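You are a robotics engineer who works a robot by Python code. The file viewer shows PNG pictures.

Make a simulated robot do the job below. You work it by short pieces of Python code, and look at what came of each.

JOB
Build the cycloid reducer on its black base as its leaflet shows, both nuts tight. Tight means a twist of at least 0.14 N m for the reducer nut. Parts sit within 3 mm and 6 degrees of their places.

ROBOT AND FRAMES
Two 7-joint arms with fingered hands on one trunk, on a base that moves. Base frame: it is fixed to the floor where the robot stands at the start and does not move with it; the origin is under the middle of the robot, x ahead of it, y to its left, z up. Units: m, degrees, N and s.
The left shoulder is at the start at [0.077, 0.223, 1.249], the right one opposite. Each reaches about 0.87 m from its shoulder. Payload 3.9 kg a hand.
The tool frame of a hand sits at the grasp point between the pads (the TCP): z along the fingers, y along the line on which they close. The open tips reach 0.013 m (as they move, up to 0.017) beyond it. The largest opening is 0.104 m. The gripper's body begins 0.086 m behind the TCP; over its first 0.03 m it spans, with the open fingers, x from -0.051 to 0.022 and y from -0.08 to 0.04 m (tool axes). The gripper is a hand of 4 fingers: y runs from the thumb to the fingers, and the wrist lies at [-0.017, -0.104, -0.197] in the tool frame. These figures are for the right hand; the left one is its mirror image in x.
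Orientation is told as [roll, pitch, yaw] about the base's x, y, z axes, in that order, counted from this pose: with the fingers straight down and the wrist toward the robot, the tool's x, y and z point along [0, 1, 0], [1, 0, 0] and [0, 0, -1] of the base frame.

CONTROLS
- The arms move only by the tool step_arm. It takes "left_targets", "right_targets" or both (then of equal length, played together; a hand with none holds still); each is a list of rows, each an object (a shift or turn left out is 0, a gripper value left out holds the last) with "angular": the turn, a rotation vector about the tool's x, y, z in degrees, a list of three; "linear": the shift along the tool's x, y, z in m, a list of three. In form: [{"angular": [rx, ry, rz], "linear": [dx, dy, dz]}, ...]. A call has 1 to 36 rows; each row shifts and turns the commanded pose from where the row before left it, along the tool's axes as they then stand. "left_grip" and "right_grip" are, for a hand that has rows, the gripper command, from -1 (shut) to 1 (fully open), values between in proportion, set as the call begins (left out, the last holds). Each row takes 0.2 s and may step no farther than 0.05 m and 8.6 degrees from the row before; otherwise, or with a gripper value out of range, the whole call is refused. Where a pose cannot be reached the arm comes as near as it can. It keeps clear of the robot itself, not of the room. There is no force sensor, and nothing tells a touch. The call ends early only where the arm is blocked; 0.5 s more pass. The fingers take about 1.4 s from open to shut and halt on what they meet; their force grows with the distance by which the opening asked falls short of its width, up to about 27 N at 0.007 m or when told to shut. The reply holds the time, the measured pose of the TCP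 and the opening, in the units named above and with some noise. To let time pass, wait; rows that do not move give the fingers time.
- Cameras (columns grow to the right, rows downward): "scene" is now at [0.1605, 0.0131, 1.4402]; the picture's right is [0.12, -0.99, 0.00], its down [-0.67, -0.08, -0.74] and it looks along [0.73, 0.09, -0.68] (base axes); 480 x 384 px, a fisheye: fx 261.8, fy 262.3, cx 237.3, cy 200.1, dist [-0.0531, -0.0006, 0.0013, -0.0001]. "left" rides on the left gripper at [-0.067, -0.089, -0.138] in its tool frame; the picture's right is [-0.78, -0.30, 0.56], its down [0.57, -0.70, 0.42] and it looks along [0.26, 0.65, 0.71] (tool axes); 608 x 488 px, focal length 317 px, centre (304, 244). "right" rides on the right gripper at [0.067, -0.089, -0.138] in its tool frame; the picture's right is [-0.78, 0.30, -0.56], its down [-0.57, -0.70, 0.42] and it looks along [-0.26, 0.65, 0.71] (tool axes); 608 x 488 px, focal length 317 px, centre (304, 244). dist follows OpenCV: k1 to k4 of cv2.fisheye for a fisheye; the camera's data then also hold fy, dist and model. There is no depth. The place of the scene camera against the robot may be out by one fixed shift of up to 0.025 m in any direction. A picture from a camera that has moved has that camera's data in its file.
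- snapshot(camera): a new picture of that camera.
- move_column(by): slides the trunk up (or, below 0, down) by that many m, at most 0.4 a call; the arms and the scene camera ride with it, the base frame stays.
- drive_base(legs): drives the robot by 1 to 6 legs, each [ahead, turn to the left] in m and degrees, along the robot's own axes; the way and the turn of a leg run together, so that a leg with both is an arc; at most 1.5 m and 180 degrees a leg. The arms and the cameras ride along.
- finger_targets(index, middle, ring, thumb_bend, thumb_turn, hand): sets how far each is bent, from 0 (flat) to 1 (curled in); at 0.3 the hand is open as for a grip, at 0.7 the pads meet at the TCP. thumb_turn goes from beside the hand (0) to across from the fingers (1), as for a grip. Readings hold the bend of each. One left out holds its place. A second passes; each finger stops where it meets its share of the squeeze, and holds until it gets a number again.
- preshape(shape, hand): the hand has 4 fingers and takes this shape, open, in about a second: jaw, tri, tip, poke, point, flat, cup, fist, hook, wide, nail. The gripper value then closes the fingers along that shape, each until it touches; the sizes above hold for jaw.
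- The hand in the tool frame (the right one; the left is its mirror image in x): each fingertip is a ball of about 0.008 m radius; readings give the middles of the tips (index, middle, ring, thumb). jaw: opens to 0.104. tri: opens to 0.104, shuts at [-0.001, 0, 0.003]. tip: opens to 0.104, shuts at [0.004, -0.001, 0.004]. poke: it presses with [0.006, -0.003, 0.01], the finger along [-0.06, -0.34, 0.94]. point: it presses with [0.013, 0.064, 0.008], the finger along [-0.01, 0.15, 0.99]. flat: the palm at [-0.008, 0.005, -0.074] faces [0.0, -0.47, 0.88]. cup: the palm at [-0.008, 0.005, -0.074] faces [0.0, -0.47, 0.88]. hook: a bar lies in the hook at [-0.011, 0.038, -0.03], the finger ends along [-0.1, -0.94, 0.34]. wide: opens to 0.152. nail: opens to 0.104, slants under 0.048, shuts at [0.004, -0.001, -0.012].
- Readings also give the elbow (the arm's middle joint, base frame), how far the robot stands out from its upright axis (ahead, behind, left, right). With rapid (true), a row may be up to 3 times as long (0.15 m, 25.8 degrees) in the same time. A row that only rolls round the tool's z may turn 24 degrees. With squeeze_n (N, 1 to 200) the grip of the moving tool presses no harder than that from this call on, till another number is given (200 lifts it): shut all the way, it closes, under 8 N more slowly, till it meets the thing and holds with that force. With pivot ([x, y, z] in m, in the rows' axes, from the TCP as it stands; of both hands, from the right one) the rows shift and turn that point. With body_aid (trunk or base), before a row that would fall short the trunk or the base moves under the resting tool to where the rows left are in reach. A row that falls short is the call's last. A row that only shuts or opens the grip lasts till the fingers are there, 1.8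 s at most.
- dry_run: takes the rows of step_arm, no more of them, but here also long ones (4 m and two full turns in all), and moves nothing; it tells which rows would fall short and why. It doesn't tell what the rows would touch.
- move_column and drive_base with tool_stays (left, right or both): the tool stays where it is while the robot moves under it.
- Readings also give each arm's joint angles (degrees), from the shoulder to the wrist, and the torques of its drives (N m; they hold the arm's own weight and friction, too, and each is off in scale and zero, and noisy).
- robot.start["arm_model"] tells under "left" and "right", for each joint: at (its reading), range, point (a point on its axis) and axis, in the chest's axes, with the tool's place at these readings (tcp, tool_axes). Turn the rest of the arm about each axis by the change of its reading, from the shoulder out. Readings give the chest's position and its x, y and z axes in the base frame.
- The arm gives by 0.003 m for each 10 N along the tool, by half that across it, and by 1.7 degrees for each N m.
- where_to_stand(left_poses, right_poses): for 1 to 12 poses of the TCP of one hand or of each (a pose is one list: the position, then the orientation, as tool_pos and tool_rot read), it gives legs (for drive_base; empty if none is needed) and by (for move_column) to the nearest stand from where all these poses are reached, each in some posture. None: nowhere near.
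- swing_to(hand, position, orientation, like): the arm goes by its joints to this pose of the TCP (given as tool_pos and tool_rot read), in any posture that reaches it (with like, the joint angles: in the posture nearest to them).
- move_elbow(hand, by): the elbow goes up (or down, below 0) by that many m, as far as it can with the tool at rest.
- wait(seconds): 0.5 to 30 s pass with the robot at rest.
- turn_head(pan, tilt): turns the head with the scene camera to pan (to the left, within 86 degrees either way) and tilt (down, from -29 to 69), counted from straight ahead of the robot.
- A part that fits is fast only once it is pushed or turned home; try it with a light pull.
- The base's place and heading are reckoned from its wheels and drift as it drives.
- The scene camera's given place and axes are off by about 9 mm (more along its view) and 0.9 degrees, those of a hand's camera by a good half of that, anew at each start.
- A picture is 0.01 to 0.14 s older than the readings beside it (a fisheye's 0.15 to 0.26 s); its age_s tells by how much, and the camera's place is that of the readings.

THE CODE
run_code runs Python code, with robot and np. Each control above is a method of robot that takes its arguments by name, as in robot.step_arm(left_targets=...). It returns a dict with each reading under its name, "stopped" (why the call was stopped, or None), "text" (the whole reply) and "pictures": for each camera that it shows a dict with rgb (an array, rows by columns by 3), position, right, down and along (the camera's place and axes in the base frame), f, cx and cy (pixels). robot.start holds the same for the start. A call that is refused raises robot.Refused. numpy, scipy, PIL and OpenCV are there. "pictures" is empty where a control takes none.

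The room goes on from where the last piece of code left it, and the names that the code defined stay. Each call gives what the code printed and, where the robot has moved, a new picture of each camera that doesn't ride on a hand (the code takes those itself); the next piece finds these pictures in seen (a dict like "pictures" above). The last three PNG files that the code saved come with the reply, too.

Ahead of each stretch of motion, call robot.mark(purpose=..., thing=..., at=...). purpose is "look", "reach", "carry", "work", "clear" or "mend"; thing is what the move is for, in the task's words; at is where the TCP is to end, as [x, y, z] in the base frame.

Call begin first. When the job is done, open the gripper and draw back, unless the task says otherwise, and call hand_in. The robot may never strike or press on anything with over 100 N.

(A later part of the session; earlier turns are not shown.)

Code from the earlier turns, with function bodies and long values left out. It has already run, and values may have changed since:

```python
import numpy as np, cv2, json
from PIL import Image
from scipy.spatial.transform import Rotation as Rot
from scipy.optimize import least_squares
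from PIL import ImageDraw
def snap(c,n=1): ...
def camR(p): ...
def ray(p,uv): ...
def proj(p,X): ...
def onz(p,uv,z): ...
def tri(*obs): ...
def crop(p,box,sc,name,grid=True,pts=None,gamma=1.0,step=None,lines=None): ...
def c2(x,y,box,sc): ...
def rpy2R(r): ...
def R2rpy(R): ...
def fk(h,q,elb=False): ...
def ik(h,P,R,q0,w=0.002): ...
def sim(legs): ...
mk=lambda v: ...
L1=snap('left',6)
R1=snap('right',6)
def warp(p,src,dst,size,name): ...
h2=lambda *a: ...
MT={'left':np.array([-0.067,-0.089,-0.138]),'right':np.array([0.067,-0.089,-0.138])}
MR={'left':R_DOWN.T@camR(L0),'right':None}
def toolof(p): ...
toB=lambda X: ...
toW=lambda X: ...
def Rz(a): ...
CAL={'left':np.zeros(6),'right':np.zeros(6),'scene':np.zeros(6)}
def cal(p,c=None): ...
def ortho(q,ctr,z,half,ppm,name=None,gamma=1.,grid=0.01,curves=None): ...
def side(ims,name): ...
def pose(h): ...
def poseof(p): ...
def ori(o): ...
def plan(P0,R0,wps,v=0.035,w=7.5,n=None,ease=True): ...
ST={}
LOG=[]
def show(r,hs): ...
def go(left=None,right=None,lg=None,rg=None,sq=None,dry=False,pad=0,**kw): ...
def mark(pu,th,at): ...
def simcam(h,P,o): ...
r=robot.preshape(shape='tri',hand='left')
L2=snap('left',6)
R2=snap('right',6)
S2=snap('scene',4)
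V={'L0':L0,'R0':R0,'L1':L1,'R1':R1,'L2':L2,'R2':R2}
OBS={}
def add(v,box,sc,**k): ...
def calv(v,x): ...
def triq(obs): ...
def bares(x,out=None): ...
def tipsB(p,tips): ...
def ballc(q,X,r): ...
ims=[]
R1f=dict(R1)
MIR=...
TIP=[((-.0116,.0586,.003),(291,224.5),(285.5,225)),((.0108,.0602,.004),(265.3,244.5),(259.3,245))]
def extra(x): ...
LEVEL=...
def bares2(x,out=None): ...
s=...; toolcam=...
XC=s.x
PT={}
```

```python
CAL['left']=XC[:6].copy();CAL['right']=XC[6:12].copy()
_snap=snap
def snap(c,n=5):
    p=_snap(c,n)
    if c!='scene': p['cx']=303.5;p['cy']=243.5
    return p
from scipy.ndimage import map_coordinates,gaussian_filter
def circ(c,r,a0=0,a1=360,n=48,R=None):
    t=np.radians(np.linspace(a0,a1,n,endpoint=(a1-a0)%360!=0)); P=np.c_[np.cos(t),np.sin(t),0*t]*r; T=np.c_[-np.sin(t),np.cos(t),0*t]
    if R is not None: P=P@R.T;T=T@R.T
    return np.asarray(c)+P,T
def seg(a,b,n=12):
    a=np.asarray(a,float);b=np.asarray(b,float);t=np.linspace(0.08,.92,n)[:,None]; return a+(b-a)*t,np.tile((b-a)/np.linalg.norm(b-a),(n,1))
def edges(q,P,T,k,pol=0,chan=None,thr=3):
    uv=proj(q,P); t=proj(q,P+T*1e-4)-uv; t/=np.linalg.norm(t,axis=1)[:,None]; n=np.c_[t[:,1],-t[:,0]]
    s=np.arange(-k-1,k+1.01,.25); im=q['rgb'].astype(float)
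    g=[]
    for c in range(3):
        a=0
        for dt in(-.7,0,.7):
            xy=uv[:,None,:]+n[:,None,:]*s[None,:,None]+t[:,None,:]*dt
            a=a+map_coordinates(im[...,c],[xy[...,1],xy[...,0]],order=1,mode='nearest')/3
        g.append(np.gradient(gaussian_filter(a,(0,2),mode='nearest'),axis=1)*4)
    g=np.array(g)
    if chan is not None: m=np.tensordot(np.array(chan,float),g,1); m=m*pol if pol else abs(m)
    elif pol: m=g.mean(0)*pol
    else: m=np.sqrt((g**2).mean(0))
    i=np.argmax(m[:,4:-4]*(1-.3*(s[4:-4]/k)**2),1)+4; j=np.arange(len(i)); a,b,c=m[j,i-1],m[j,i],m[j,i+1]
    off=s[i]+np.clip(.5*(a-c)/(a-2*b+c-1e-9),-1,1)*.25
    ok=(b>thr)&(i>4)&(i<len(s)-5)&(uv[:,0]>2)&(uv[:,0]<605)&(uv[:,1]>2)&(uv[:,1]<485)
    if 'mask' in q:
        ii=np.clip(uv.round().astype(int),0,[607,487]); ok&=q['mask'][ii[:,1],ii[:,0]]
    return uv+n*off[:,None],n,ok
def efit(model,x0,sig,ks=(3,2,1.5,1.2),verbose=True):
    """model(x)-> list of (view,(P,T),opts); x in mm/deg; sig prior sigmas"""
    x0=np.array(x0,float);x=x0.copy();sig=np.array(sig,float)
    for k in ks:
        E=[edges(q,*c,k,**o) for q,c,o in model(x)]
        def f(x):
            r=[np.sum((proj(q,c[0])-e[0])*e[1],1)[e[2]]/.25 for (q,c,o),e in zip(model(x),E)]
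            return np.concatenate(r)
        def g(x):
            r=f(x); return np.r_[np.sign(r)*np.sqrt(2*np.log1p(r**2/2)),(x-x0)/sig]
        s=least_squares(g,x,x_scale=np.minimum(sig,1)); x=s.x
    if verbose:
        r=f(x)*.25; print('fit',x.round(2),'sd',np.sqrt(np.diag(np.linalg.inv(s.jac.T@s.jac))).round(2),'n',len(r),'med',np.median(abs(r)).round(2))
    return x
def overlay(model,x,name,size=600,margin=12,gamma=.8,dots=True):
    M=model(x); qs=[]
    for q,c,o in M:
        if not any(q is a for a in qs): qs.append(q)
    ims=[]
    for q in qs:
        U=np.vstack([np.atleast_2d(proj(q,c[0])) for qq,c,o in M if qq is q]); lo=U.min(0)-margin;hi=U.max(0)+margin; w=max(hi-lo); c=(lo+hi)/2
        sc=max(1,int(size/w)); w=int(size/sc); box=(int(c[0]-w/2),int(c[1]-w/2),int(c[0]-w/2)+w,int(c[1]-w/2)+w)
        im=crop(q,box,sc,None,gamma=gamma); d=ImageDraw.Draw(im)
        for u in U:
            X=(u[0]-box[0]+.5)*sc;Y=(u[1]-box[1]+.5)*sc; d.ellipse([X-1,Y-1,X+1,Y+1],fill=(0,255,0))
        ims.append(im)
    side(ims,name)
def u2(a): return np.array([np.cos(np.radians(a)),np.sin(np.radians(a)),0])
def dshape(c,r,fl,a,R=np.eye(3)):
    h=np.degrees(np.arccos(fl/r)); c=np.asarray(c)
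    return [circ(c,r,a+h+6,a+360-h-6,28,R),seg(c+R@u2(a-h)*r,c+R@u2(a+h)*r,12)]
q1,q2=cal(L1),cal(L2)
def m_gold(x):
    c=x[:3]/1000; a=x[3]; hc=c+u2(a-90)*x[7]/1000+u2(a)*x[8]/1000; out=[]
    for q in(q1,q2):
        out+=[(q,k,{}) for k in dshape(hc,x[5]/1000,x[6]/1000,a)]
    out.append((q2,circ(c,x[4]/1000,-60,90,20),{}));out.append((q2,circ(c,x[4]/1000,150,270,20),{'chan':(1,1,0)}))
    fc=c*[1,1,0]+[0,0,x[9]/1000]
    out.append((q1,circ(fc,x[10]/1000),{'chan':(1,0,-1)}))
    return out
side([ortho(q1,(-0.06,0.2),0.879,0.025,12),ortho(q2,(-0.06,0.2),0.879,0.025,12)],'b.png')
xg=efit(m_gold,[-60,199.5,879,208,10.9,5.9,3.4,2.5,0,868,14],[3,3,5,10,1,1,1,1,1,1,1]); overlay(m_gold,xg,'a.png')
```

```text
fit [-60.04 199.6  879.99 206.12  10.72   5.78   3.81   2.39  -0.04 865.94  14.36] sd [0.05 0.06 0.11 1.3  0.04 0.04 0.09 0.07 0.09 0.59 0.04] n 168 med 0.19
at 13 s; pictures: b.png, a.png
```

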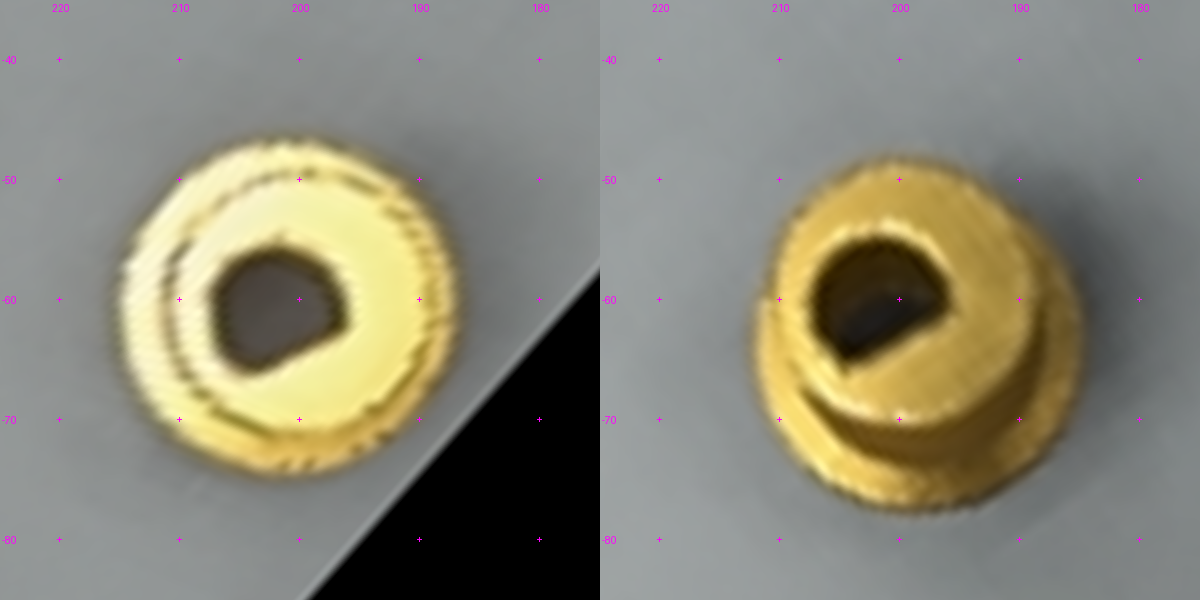

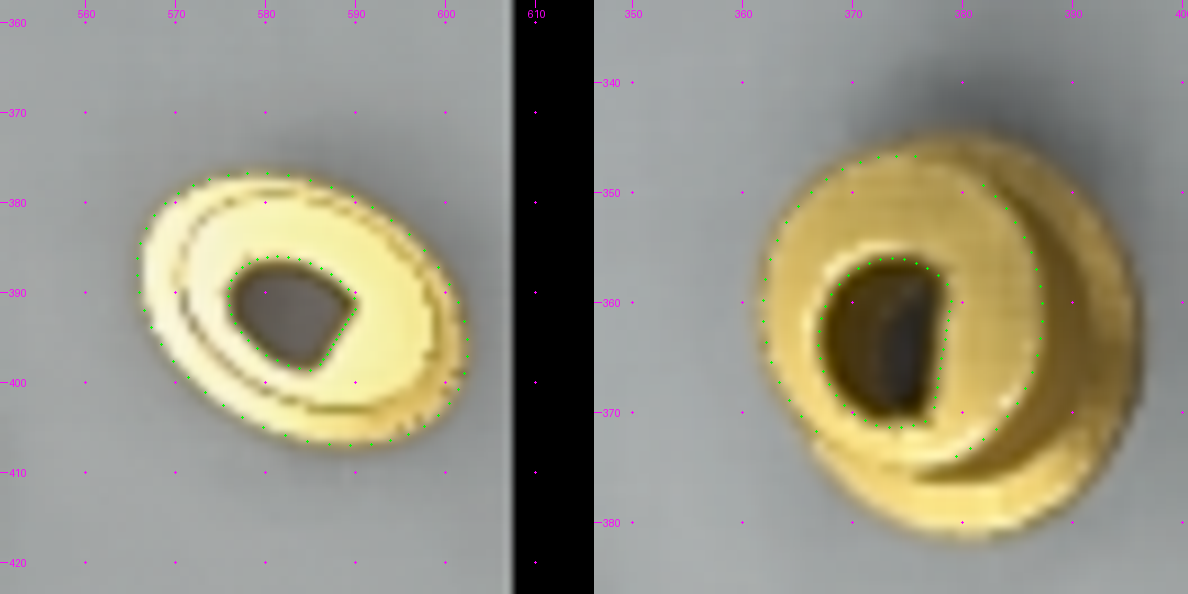

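```python
print(R2['tips'])
gc=np.array([-.0600,.1996,.8795]); yaw=-12
mark('reach','gold cam',gc)
r=go(left=[(gc-u2(yaw)*.001+[0,0,.025],yaw)],lg=-0.25,v=.025)
print(r['left_fingertips'],r['left_bend'])
L3=snap('left');L3['tips']=r['left_fingertips'];q3=cal(L3)
crop(L3,(200,200,440,440),4,'a.png',lines=[ballc(q3,X,.008) for X in tipsB(L3,L3['tips'])],gamma=.8)
Image.fromarray(L3['rgb']).resize((1216,976),Image.BICUBIC).save('b.png')
```

```text
[[0.011, 0.0409, 0.0045], [-0.0111, 0.0419, 0.0036], [-0.0329, 0.0418, 0.0004], [-0.0005, -0.0429, 0.0031]]
left at [-60.311  202.2436 905.5528] rpy [ -0.07  -0.09 -11.95] w 0.0391 q [-5.1, 56.1, -30.0, 136.8, 18.1, -65.5, 43.4]
[[-0.0093, 0.0276, 0.0042], [0.0106, 0.0274, 0.0041], [0.0306, -0.0075, -0.0539], [0.0002, -0.0282, 0.0034]] [0.55, 0.55, 0.95, 0.54, 1.0]
at 15 s; pictures: scene, a.png, b.png
```

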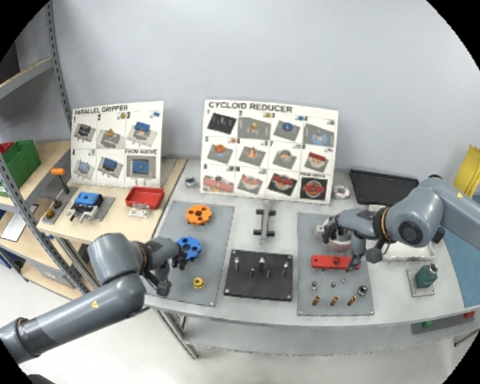

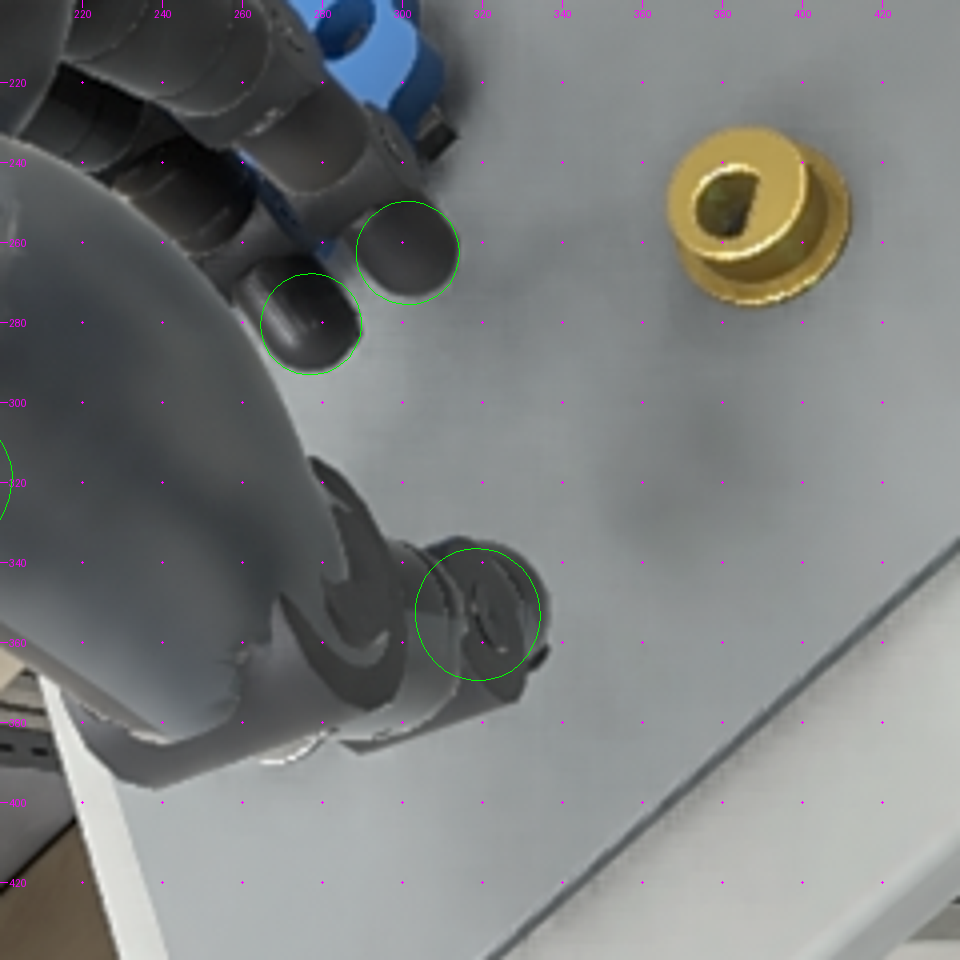

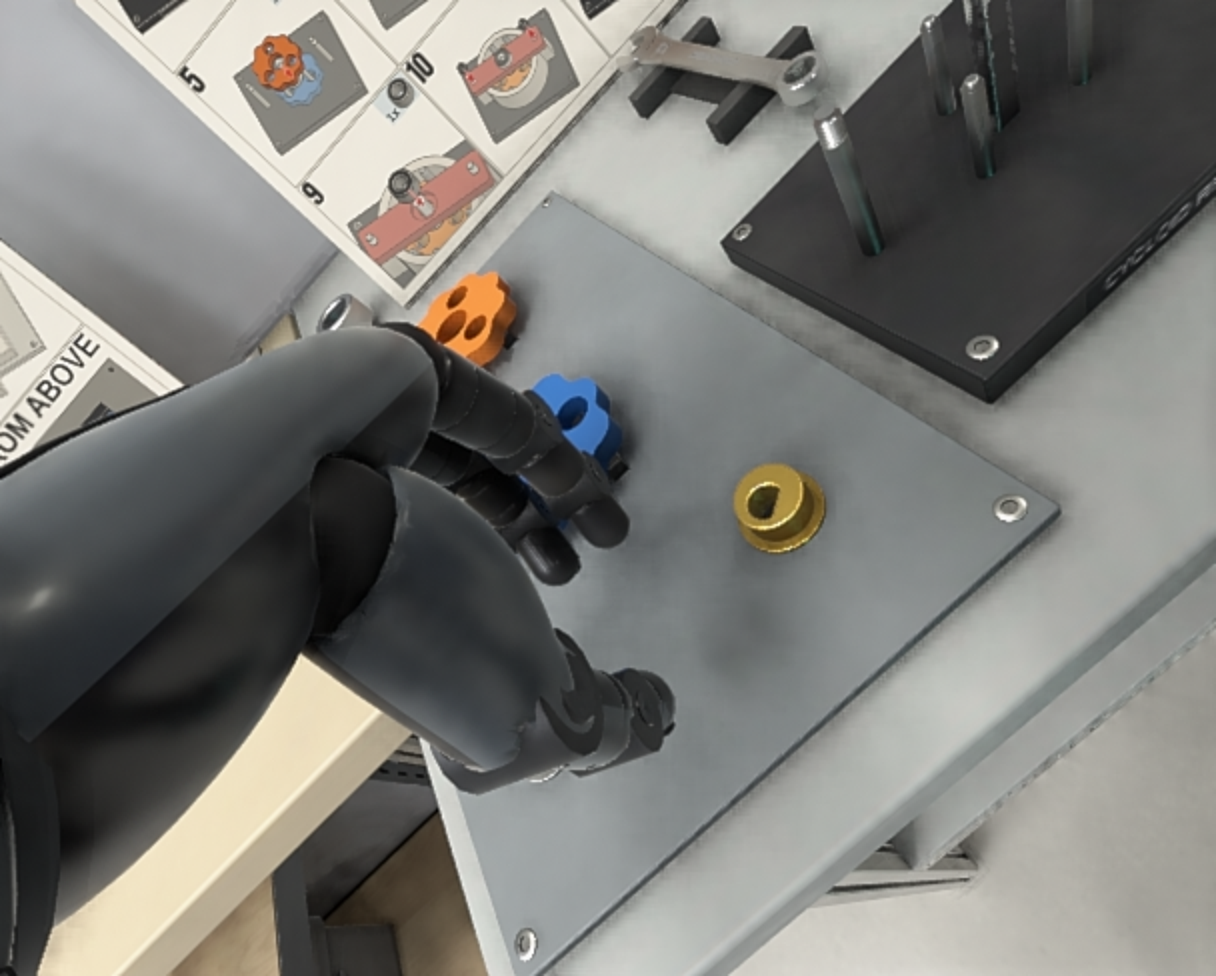

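```python
S3=snap('scene',4);R3=snap('right');L3b=snap('left')
print(abs(L3b['rgb'].astype(int)-L3['rgb']).max(), abs(L3b['rgb'].astype(int)-L3['rgb']).mean())
side([crop(S2,(120,180,390,330),3,None),crop(S3,(120,180,390,330),3,None)],'a.png')
X=onz(q3,(383,246),.8795);print(X)
side([ortho(q3,X[:2],0.8795,0.025,12),crop(L3,(360,225,420,285),10,None)],'b.png')
Image.fromarray(np.hstack([R2['rgb'],R3['rgb']])).save('c.png')
```

```text
4 0.5234532283577797
[-0.0536  0.145   0.8795]
at 15 s; pictures: a.png, b.png, c.png
```

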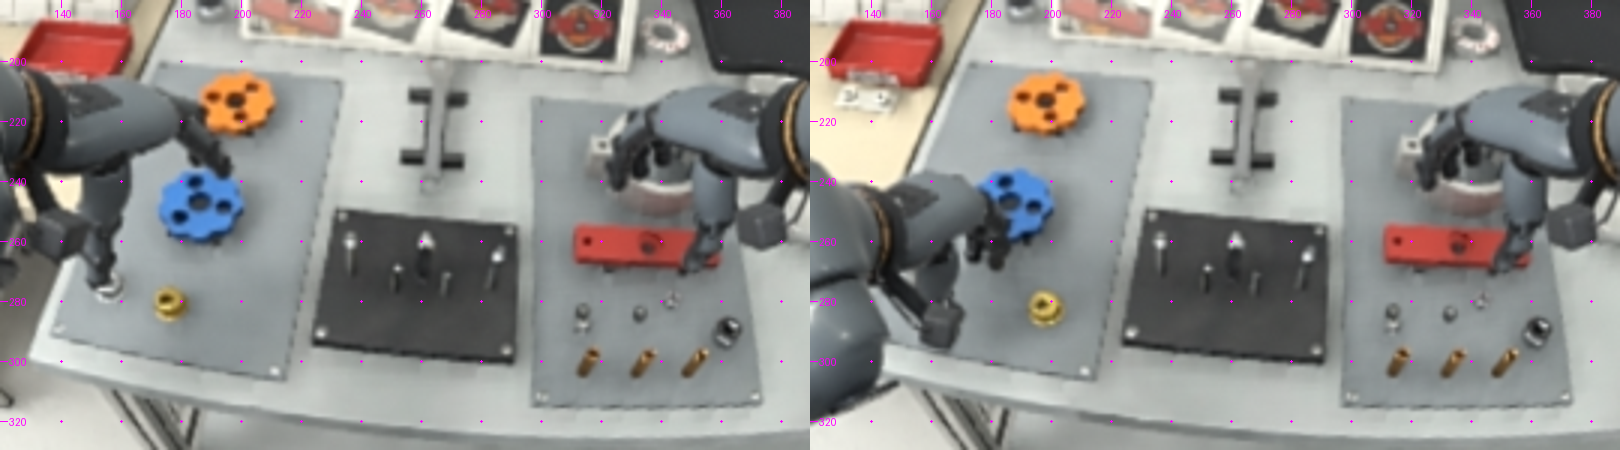

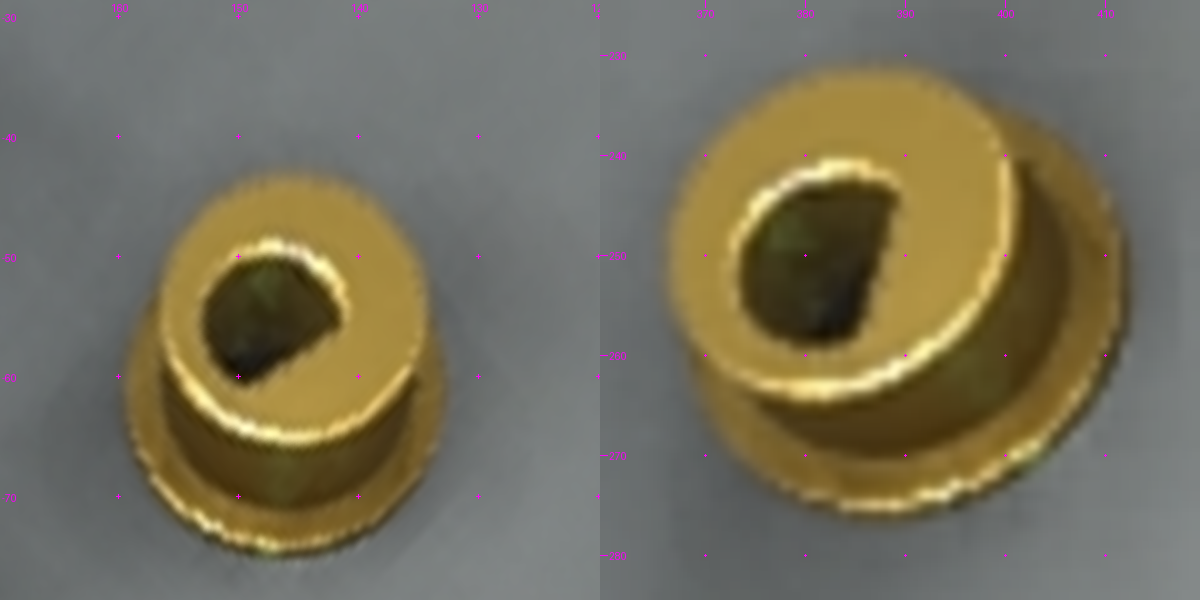

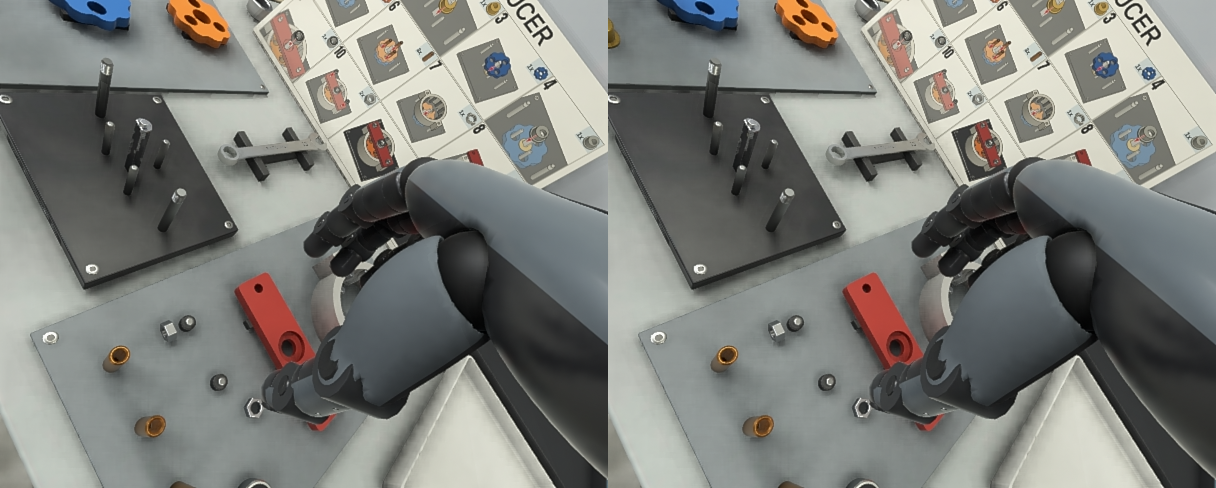

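```python
V['L3']=L3
add('L3',(0,0),2,sBL=(742,232),sFL=(982,347),mLFR=(1010,508),mLFL=(526,943),mLBR=(547,201),lfBL=(405,305))
def patches(v,names,w=12,sc=8,name='a.png'):
    ims=[]
    for n in names:
        u=OBS[n][v]; b=(int(u[0])-w,int(u[1])-w,int(u[0])+w,int(u[1])+w); ims.append(crop(V[v],b,sc,None,pts=[u],grid=False))
    side(ims,name)
patches('L3',['sBL','sFL','mLFR','mLFL','mLBR','lfBL'])
MIR[3]=MIR[2];MIR[6]=MIR[0]
def reba(verbose=True):
    global XC,PT
    s=least_squares(bares2,XC,loss='soft_l1',x_scale=.003);XC=s.x;PT={};bares2(XC,PT)
    CAL['left']=XC[:6].copy();CAL['right']=XC[6:12].copy(); print(s.cost,XC[:12]*1000)
    if verbose:
        for n in PT: print(n,(PT[n][0]*1000).round(1),PT[n][1])
reba()
q3=cal(L3)
def m_cam(views,sgn):
    def m(x):
        c=x[:3]/1000; a=x[3]; hc=c+u2(a-90)*sgn*.0025; out=[]
        for q in views:
            az=np.degrees(np.arctan2(*(q['position']-c)[[1,0]]))
            out+=[(q,k,{'pol':1,'chan':(1,1,0)}) for k in dshape(hc-[0,0,.0004],x[5]/1000,x[6]/1000,a)]
            out.append((q,circ(c,x[4]/1000,az+100,az+260,24),{}))
            out.append((q,circ(c-[0,0,x[7]/1000],x[8]/1000,az-80,az+80,24),{}))
        return out
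    return m
m=m_cam([q3],1);xg=efit(m,[-54.2,145.3,879.5,212,11,6,4,12,14],[3,3,.3,10,.3,.3,.3,2,.5]); overlay(m,xg,'b.png')
```

```text
64.5667136122321 [ 0.0947  1.2957 -4.0407  6.6802  6.3618  4.881  -3.1707 -0.017   3.7592 -2.8857 -1.2441 -8.2548]
sFL [-67.5  74.4 877. ] {'L0': [-0.5, -0.1], 'R0': [0.2, -0.1], 'L2': [-0.2, 0.0], 'R2': [-0.1, -0.1], 'L3': [0.3, 0.1]}
sFR [-69.  -69.3 876.6] {'L0': [-0.0, 0.1], 'R0': [0.2, 0.3], 'L2': [0.4, -0.0], 'R2': [0.3, -0.3]}
sBL [ 46.4  73.3 876.8] {'L0': [-0.1, 0.1], 'R0': [-0.2, 0.0], 'L2': [-0.1, -0.0], 'R2': [-0.0, 0.0], 'L3': [0.1, -0.1]}
sBR [ 45.3 -70.5 876.4] {'L0': [-0.1, 0.1], 'L2': [-0.0, 0.1], 'R2': [0.1, -0.0], 'R1': [-0.1, 0.2]}
mRFL [-104.3  -99.9  868.2] {'L0': [0.3, -0.1], 'R0': [0.3, 0.4], 'R2': [0.2, -0.4]}
mRBL [ 210.4 -103.6  867.4] {'L0': [0.4, 0.5], 'R0': [0.5, -0.3], 'L2': [0.3, -0.1], 'R1': [-0.1, -0.3]}
mLBR [210.9 102.1 868.4] {'L0': [-0.7, 0.5], 'R0': [-0.1, -0.2], 'R2': [0.1, 0.1], 'L2': [0.1, -0.1], 'L1': [0.3, -0.9], 'R1': [-1.1, -0.3], 'L3': [0.6, 0.2]}
mLFR [-101.7  105.3  868. ] {'L0': [-0.1, -0.1], 'L2': [-0.2, 0.1], 'L3': [0.2, 0.0]}
mLFL [-99.9 289.3 868.1] {'L0': [-0.2, -0.2], 'L1': [-0.1, -0.5], 'L3': [0.1, 0.4]}
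brL [  32.9 -136.5  885.1] {'L0': [-0.2, 0.5], 'R0': [0.3, 0.5], 'R2': [-0.0, -0.4], 'L2': [0.2, -0.1], 'R1': [0.3, 0.1]}
brR [  31.7 -249.8  886.3] {'L0': [0.1, 0.2], 'R0': [-0.1, -0.1], 'R1': [0.1, 0.1]}
rgL [ 126.5 -153.3  903.6] {'L0': [-0.1, 0.1], 'R0': [0.1, -0.3], 'L2': [0.8, -0.2], 'R1': [-0.0, -0.4]}
rgR [ 123.6 -266.6  904.5] {'L0': [0.0, 0.0], 'R0': [0.0, -0.0]}
blue [ 35.4 195.7 885.5] {'L0': [0.4, -0.1], 'L2': [-0.1, 0.2], 'L1': [-0.1, -0.4]}
org [159.6 191.9 885.5] {'L0': [0.1, 0.2], 'R2': [-0.7, -0.1], 'L1': [-0.1, -0.8]}
stL [-11.4  58.6 930.7] {'L2': [0.2, 0.1], 'R2': [0.2, -0.1]}
stR [-11.6 -55.  929.6] {'L2': [-1.2, 0.1], 'R2': [-0.1, 0.3], 'R1': [-0.6, 0.8]}
pB [ 11.    1.8 909.1] {'L2': [-0.1, -0.0], 'R2': [-0.1, 0.0]}
pR [-22.9 -17.1 909.2] {'L2': [-0.1, -0.0], 'R2': [-0.1, 0.0]}
pL [-22.8  21.6 909.7] {'L2': [0.1, 0.0], 'R2': [0.1, -0.0]}
cBR [ 52.6 -77.8 874.6] {'L2': [-0.0, -0.0], 'R2': [-0.0, 0.0]}
cFR [-76.6 -77.1 874.6] {'L2': [0.7, 0.1], 'R2': [0.4, -0.2]}
cBL [ 54.4  79.9 875. ] {'L2': [-0.3, -0.2], 'R2': [-0.4, 0.2]}
lfBR [ 265.  -204.1  864.1] {'L2': [0.6, -0.2], 'R1': [-0.0, -0.4]}
lfTL [ 410.6  212.3 1127.4] {'L2': [-0.0, 0.1], 'L1': [0.0, -0.1]}
lfBL [268.3 213.1 867.3] {'R2': [0.6, -0.1], 'L1': [-0.2, -0.1], 'R1': [-0.7, 0.2], 'L3': [0.2, 0.1]}
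fit [-54.23 145.41 879.52 210.89  10.85   7.12   4.01  11.34  14.37] sd [0.23 0.05 0.3  2.4  0.09 0.09 0.3  0.33 0.1 ] n 66 med 0.14
at 15 s; pictures: a.png, b.png
```

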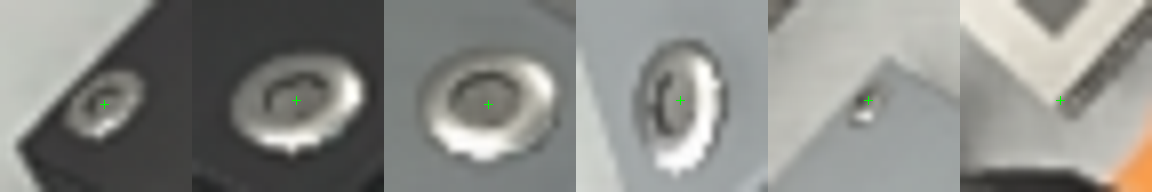

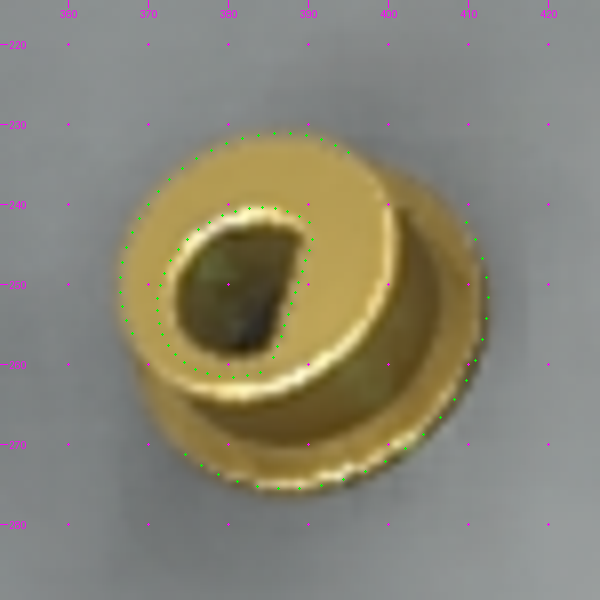

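```python
gc=np.array([-.0542,.1454,.8805]); yaw=-10
T=gc-u2(yaw)*.001-u2(yaw+90)*.0005
mark('reach','gold cam',T)
r=go(left=[(T+[0,.004,.021],yaw),(T,yaw)],v=.015)
L4=snap('left');L4['tips']=r['left_fingertips'];q4=cal(L4)
crop(L4,(220,200,420,400),5,'a.png',lines=[ballc(q4,X,.008) for X in tipsB(L4,L4['tips'])]+[proj(q4,circ([-.0542,.1454,.8795],.011)[0])],gamma=.8)
```

```text
left at [-56.3959 144.8831 878.5225] rpy [ -0.04  -0.04 -10.14] w 0.0392 q [1.4, 46.1, -41.5, 131.3, 7.0, -70.6, 48.6]
at 17 s; pictures: scene, a.png
```

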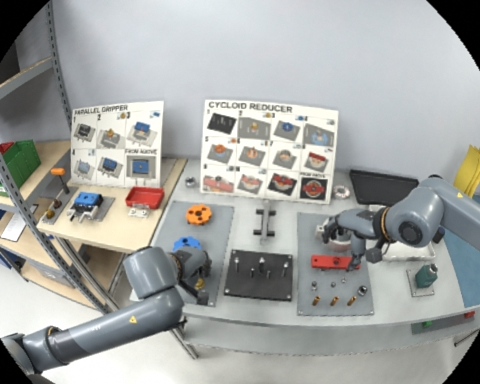

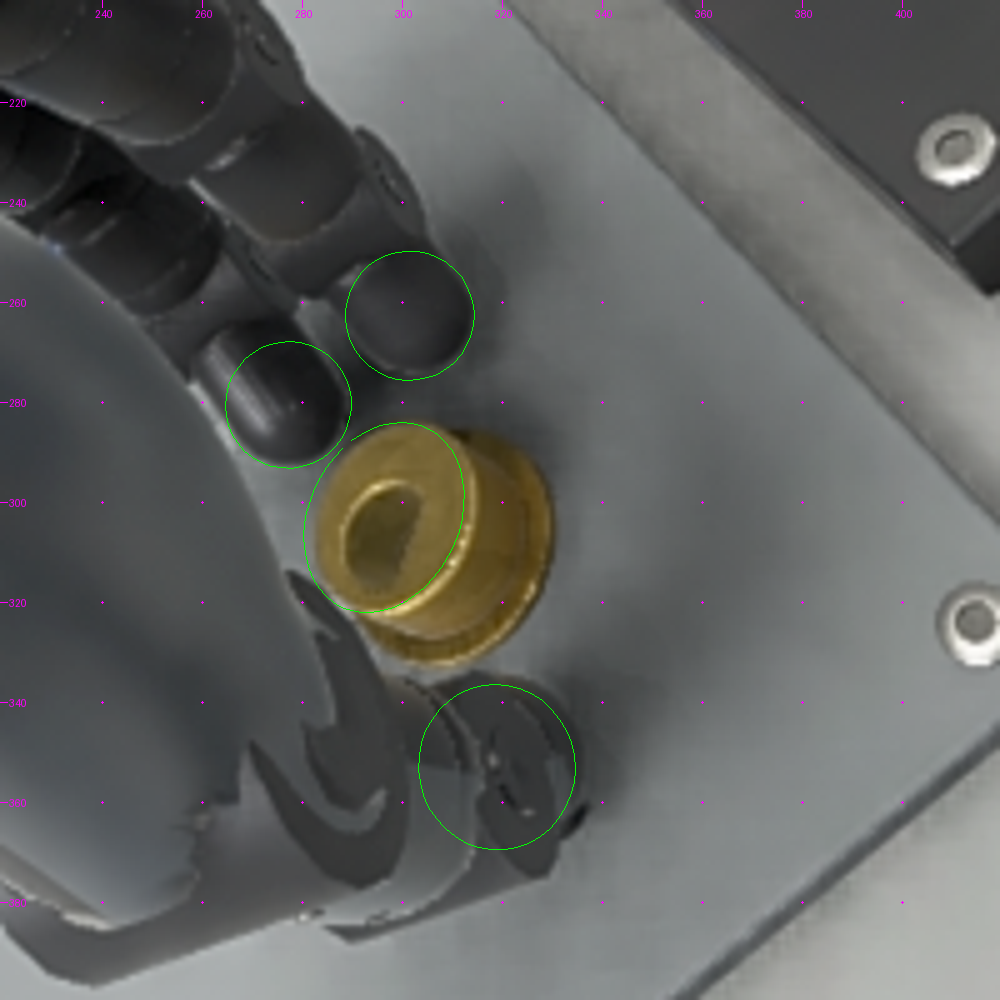

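```python
def m_cam(views,sgn,fl=True):
    def m(x):
        c=x[:3]/1000; a=x[3]; hc=c+u2(a-90)*sgn*.0025; out=[]
        for q in views:
            az=np.degrees(np.arctan2(*(q['position']-c)[[1,0]]))
            out+=[(q,k,{'pol':-1,'chan':(1,1,0)}) for k in dshape(hc-[0,0,.0005],x[5]/1000,x[6]/1000,a)]
            out.append((q,circ(c-[0,0,.0003],x[4]/1000,az+100,az+260,24),{}))
            if fl: out.append((q,circ(c-[0,0,x[7]/1000],x[8]/1000,az-80,az+80,24),{}))
        return out
    return m
m=m_cam([q3,q4,cal(R3)][:2],1);xg=efit(m,[-54.2,145.0,878.5,211,11,6,4,12,14],[3,3,3,10,.3,.3,.3,2,.5]); overlay(m,xg,'b.png')
```

```text
fit [-52.15 145.3  876.21 210.37  11.24   5.7    3.56  13.64  14.17] sd [0.09 0.03 0.12 1.07 0.05 0.04 0.07 0.2  0.08] n 168 med 0.3
at 17 s; pictures: b.png
```

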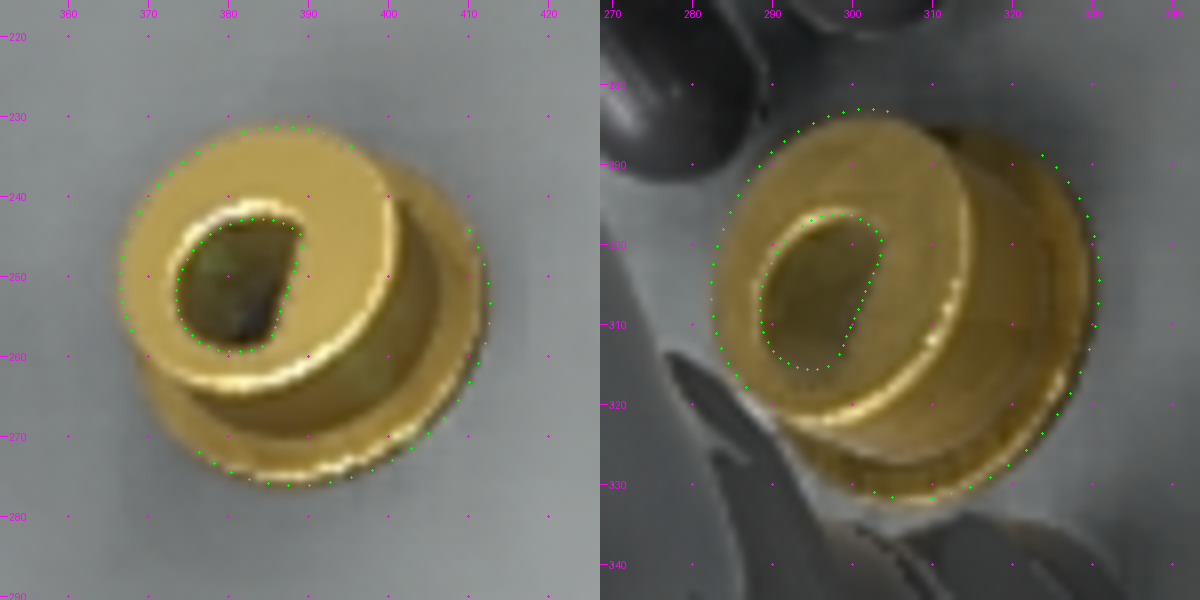

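```python
names=['sFL','mLFR','sBL','mLFL','mLBR','sFR','pL','stL','cBL']
U=proj(q4,np.array([PT[n][0] for n in names]));print(dict(zip(names,U.round(1).tolist())))
crop(L4,(0,0,608,488),2,'a.png',pts=U,grid=False)
def ppatch(q,names,name='b.png',w=14,sc=8):
    ims=[]
    for n in names:
        u=proj(q,PT[n][0])
        if not(0<u[0]<608 and 0<u[1]<488): continue
        b=(int(u[0])-w,int(u[1])-w,int(u[0])+w,int(u[1])+w); im=crop(q,b,sc,None,pts=[u],step=5); ImageDraw.Draw(im).text((5,2*w*sc-12),n,fill=(255,255,0)); ims.append(im)
    side(ims,name)
ppatch(q4,names)
```

```text
{'sFL': [407.8, 229.9], 'mLFR': [412.4, 324.8], 'sBL': [309.6, 146.0], 'mLFL': [158.3, 540.6], 'mLBR': [231.4, 115.9], 'sFR': [653.5, 7.6], 'pL': [407.6, 80.0], 'stL': [324.0, 97.7], 'cBL': [300.3, 149.7]}
at 17 s; pictures: a.png, b.png
```

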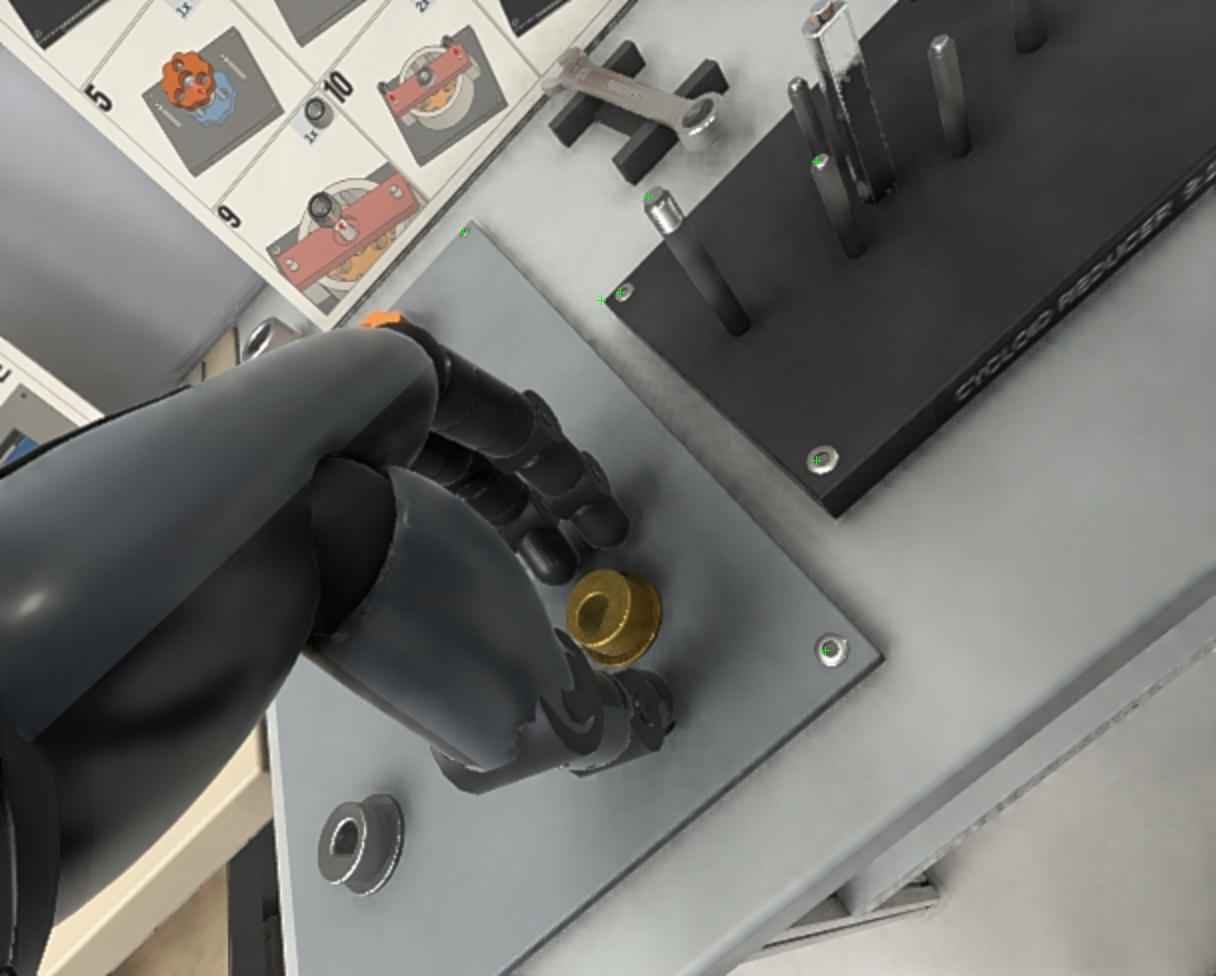

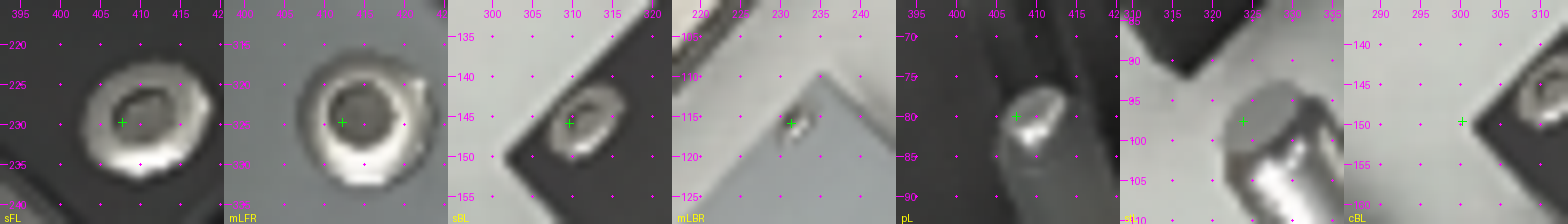

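```python
for h,P,R,p,rr in LOG: print(h,((P-p)*1000).round(2),(R2rpy(R)-rr).round(2))
for p in (R2,R3,snap('right',1)): print(poseof(p)[0]*1000,R2rpy(poseof(p)[1]))
R4=snap('right')
for a in (R3,R4):
    sh=cv2.phaseCorrelate(np.float32(R2['rgb'][60:300,0:240].mean(2)),np.float32(a['rgb'][60:300,0:240].mean(2)),cv2.createHanningWindow((240,240),cv2.CV_32F))
    print(sh, proj(cal(a),PT['pR'][0])-proj(cal(R2),PT['pR'][0]))
print(ST['chest position'],ST['chest axes'],ST['robot x, y, heading'],ST['right_tool_pos'],ST['right_joint angles'])
```

```text
left [-0.54  0.11  0.02] [ 0.05 -0.    0.01]
right [-0.47 -0.54  1.35] [0.04 0.12 0.03]
left [-0.2  -0.07  0.25] [ 0.13  0.01 -0.05]
left [-0.79  0.17 -1.38] [-0.04  0.06 -0.04]
[ -10.4157 -165.6261  986.6525] [-0.1118  0.0506 29.9598]
[ -10.4149 -165.6273  986.6532] [-0.1122  0.0504 29.9594]
[ -10.4277 -165.4802  986.7684] [-0.1185  0.0454 29.9681]
((0.10077724725677228, -0.03094702412337824), 0.9857773965928289) [-0.004  -0.0011]
((-0.016442197195274844, 0.03564497213133677), 0.9795312856303321) [0.0961 0.2404]
[0.3903, -0.1916, 1.2476] [[0.8472, 0.5313, 0.0], [-0.5313, 0.8472, -0.0001], [0.0, 0.0001, 1.0]] [0.3909, -0.1933, 32.3] [0.8968, -0.0752, 0.9854] [39.9, 83.0, -46.5, 118.5, -108.0, 47.8, -159.8]
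at 17 s; pictures: none, as the robot has not moved
```

```python
CMD={'left':(np.array([-.0576,.1442,.8783]),ori(-10.1)),'right':(np.array([-.01,-.165,.985]),ori(30))}
def play(h,rows):
    P,R=CMD[h]
    for w in rows:
        P=P+R@np.array(w.get('linear',[0,0,0.])); R=R@Rot.from_rotvec(w.get('angular',[0,0,0]),degrees=True).as_matrix()
    return P,R
def go(left=None,right=None,lg=None,rg=None,sq=None,dry=False,pad=0,**kw):
    W={h:w for h,w in (('left',left),('right',right)) if w is not None}
    rows={h:plan(*CMD[h],W[h],**kw) for h in W}
    N=max(len(x) for x in rows.values()); kw['n']=N
    rows={h:plan(*CMD[h],W[h],**kw)+[{'linear':[0,0,0]}]*pad for h in W}
    a={h+'_targets':rows[h] for h in W}
    if dry: r=robot.dry_run(**a); print(N,r['text']); return r
    if lg is not None:a['left_grip']=lg
    if rg is not None:a['right_grip']=rg
    if sq is not None:a['squeeze_n']=sq
    r=robot.step_arm(**a)
    for h in W: CMD[h]=play(h,rows[h])
    show(r,W); return r
def rel(h,d=(0,0,0),dyaw=0,about=None,R=None):
    """waypoint: commanded pose shifted by d (mm) and turned about a point"""
    P,R0=CMD[h]; D=Rz(dyaw) if R is None else R; c=P if about is None else np.asarray(about)
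    return (c+D@(P-c)+np.array(d)/1000,D@R0)
def show(r,hs):
    for h in hs:
        P,R=pose(h)
        print(h,'at',(P*1000).round(1),'err',((P-CMD[h][0])*1000).round(1),'rpy',R2rpy(R).round(2),'w',r[h+'_width'],'q',r[h+'_joint angles'],'tips',(np.array(r[h+'_fingertips'])*1000).round(1).tolist())
    if r['stopped']: print('STOPPED',r['stopped'])
    ST.update({k:v for k,v in r.items() if k!='pictures'})
def grip(h,g,sq=None,pad=0):
    a={h+'_targets':[{'linear':[0,0,0]}]*(1+pad),h+'_grip':g}
    if sq is not None:a['squeeze_n']=sq
    r=robot.step_arm(**a); show(r,[h]); return r
mark('reach','gold cam',rel('left',(1,-1,1))[0])
r=go(left=[rel('left',(1,-1,1))],lg=-1,sq=10,pad=4)
L5=snap('left');L5['tips']=r['left_fingertips'];q5=cal(L5)
crop(L5,(240,230,380,370),7,'a.png',gamma=.7)
```

```text
left at [-54.5 144.  879.9] err [2.1 0.8 0.6] rpy [ -0.03   0.03 -10.14] w 0.016 q [1.7, 46.0, -41.6, 131.2, 7.1, -70.8, 48.6] tips [[-8.0, 11.9, 3.6], [10.7, 13.9, 3.2], [30.3, -6.0, -55.4], [-0.1, -19.3, 2.4]]
at 18 s; pictures: scene, a.png
```

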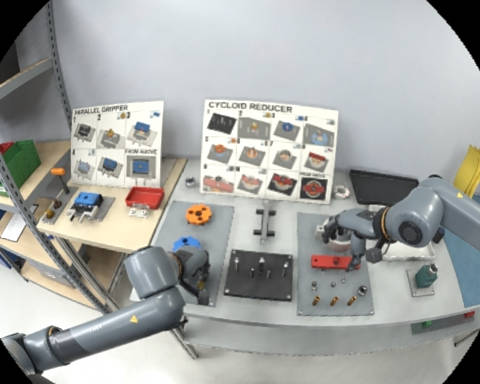

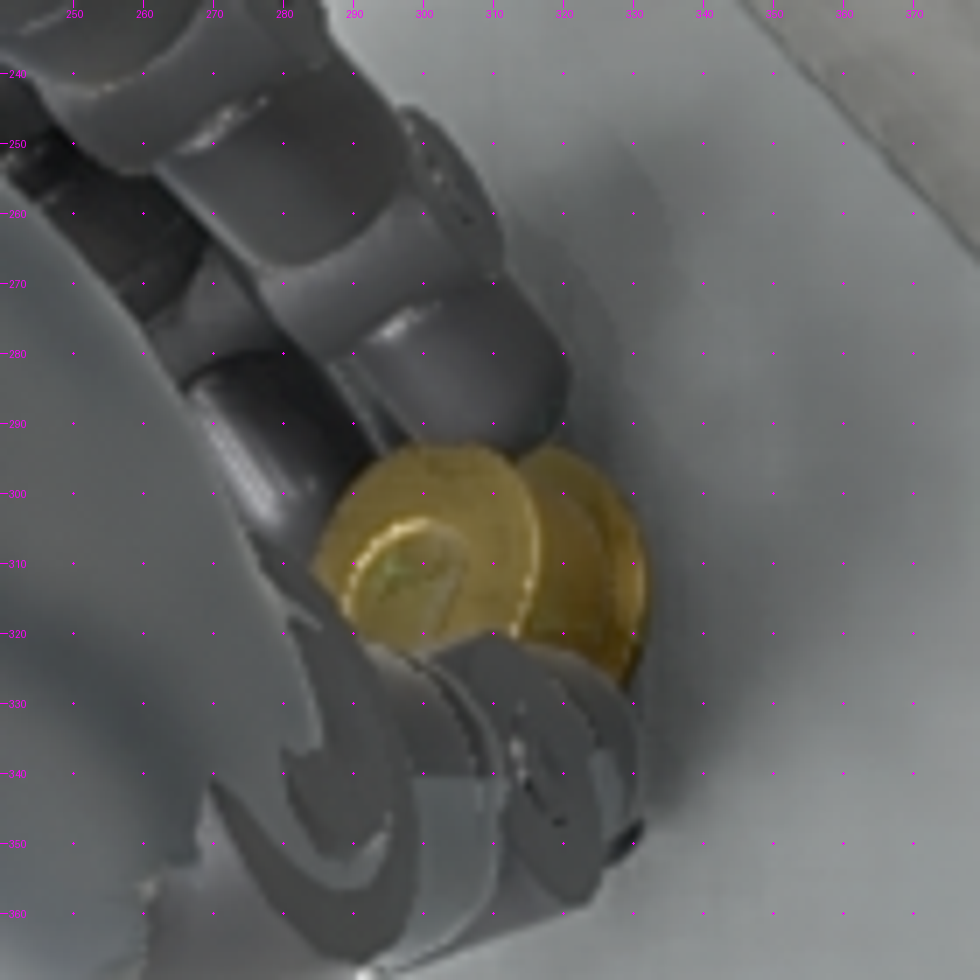

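```python
SH=np.array([-.0115,.0018,.930])
yaw=-40.8; T=SH+[0,-.0025,0]+u2(yaw)*.0025-u2(yaw+90)*.0008; T[2]=.951
mark('carry','gold cam',T)
P0=CMD['left'][0]
r=go(left=[(P0+[0,0,.02],-10.1),(P0+[.008,-.02,.075],-16),(T+[-.008,.04,.018],-34),(T,yaw)],v=.025,w=6)
def both(box=None,X=None,half=45,sc=8,gamma=.7,name='a.png',n=6):
    global Lp,Rp,ql,qr
    Lp=snap('left',n);Rp=snap('right',n);Lp['tips']=ST['left_fingertips'];Rp['tips']=ST['right_fingertips'];ql=cal(Lp);qr=cal(Rp);ims=[]
    for q in(ql,qr):
        u=proj(q,X).round().astype(int); ims.append(crop(q,(u[0]-half,u[1]-half,u[0]+half,u[1]+half),sc,None,gamma=gamma))
    side(ims,name); return Lp,Rp
L6,R6=both(X=SH+[0,0,.008],half=50)
Image.fromarray(np.hstack([L6['rgb'],R6['rgb']])).save('b.png')
```

```text
left at [ -7.7  -3.3 950.8] err [ 2.5 -0.4 -0.2] rpy [  0.02   0.3  -40.75] w 0.015 q [30.6, 34.3, -49.1, 121.9, 30.6, -75.2, 28.7] tips [[-7.6, 10.3, 4.6], [10.8, 13.2, 4.2], [30.9, -3.9, -65.4], [0.3, -18.6, 3.4]]
at 21 s; pictures: scene, a.png, b.png
```

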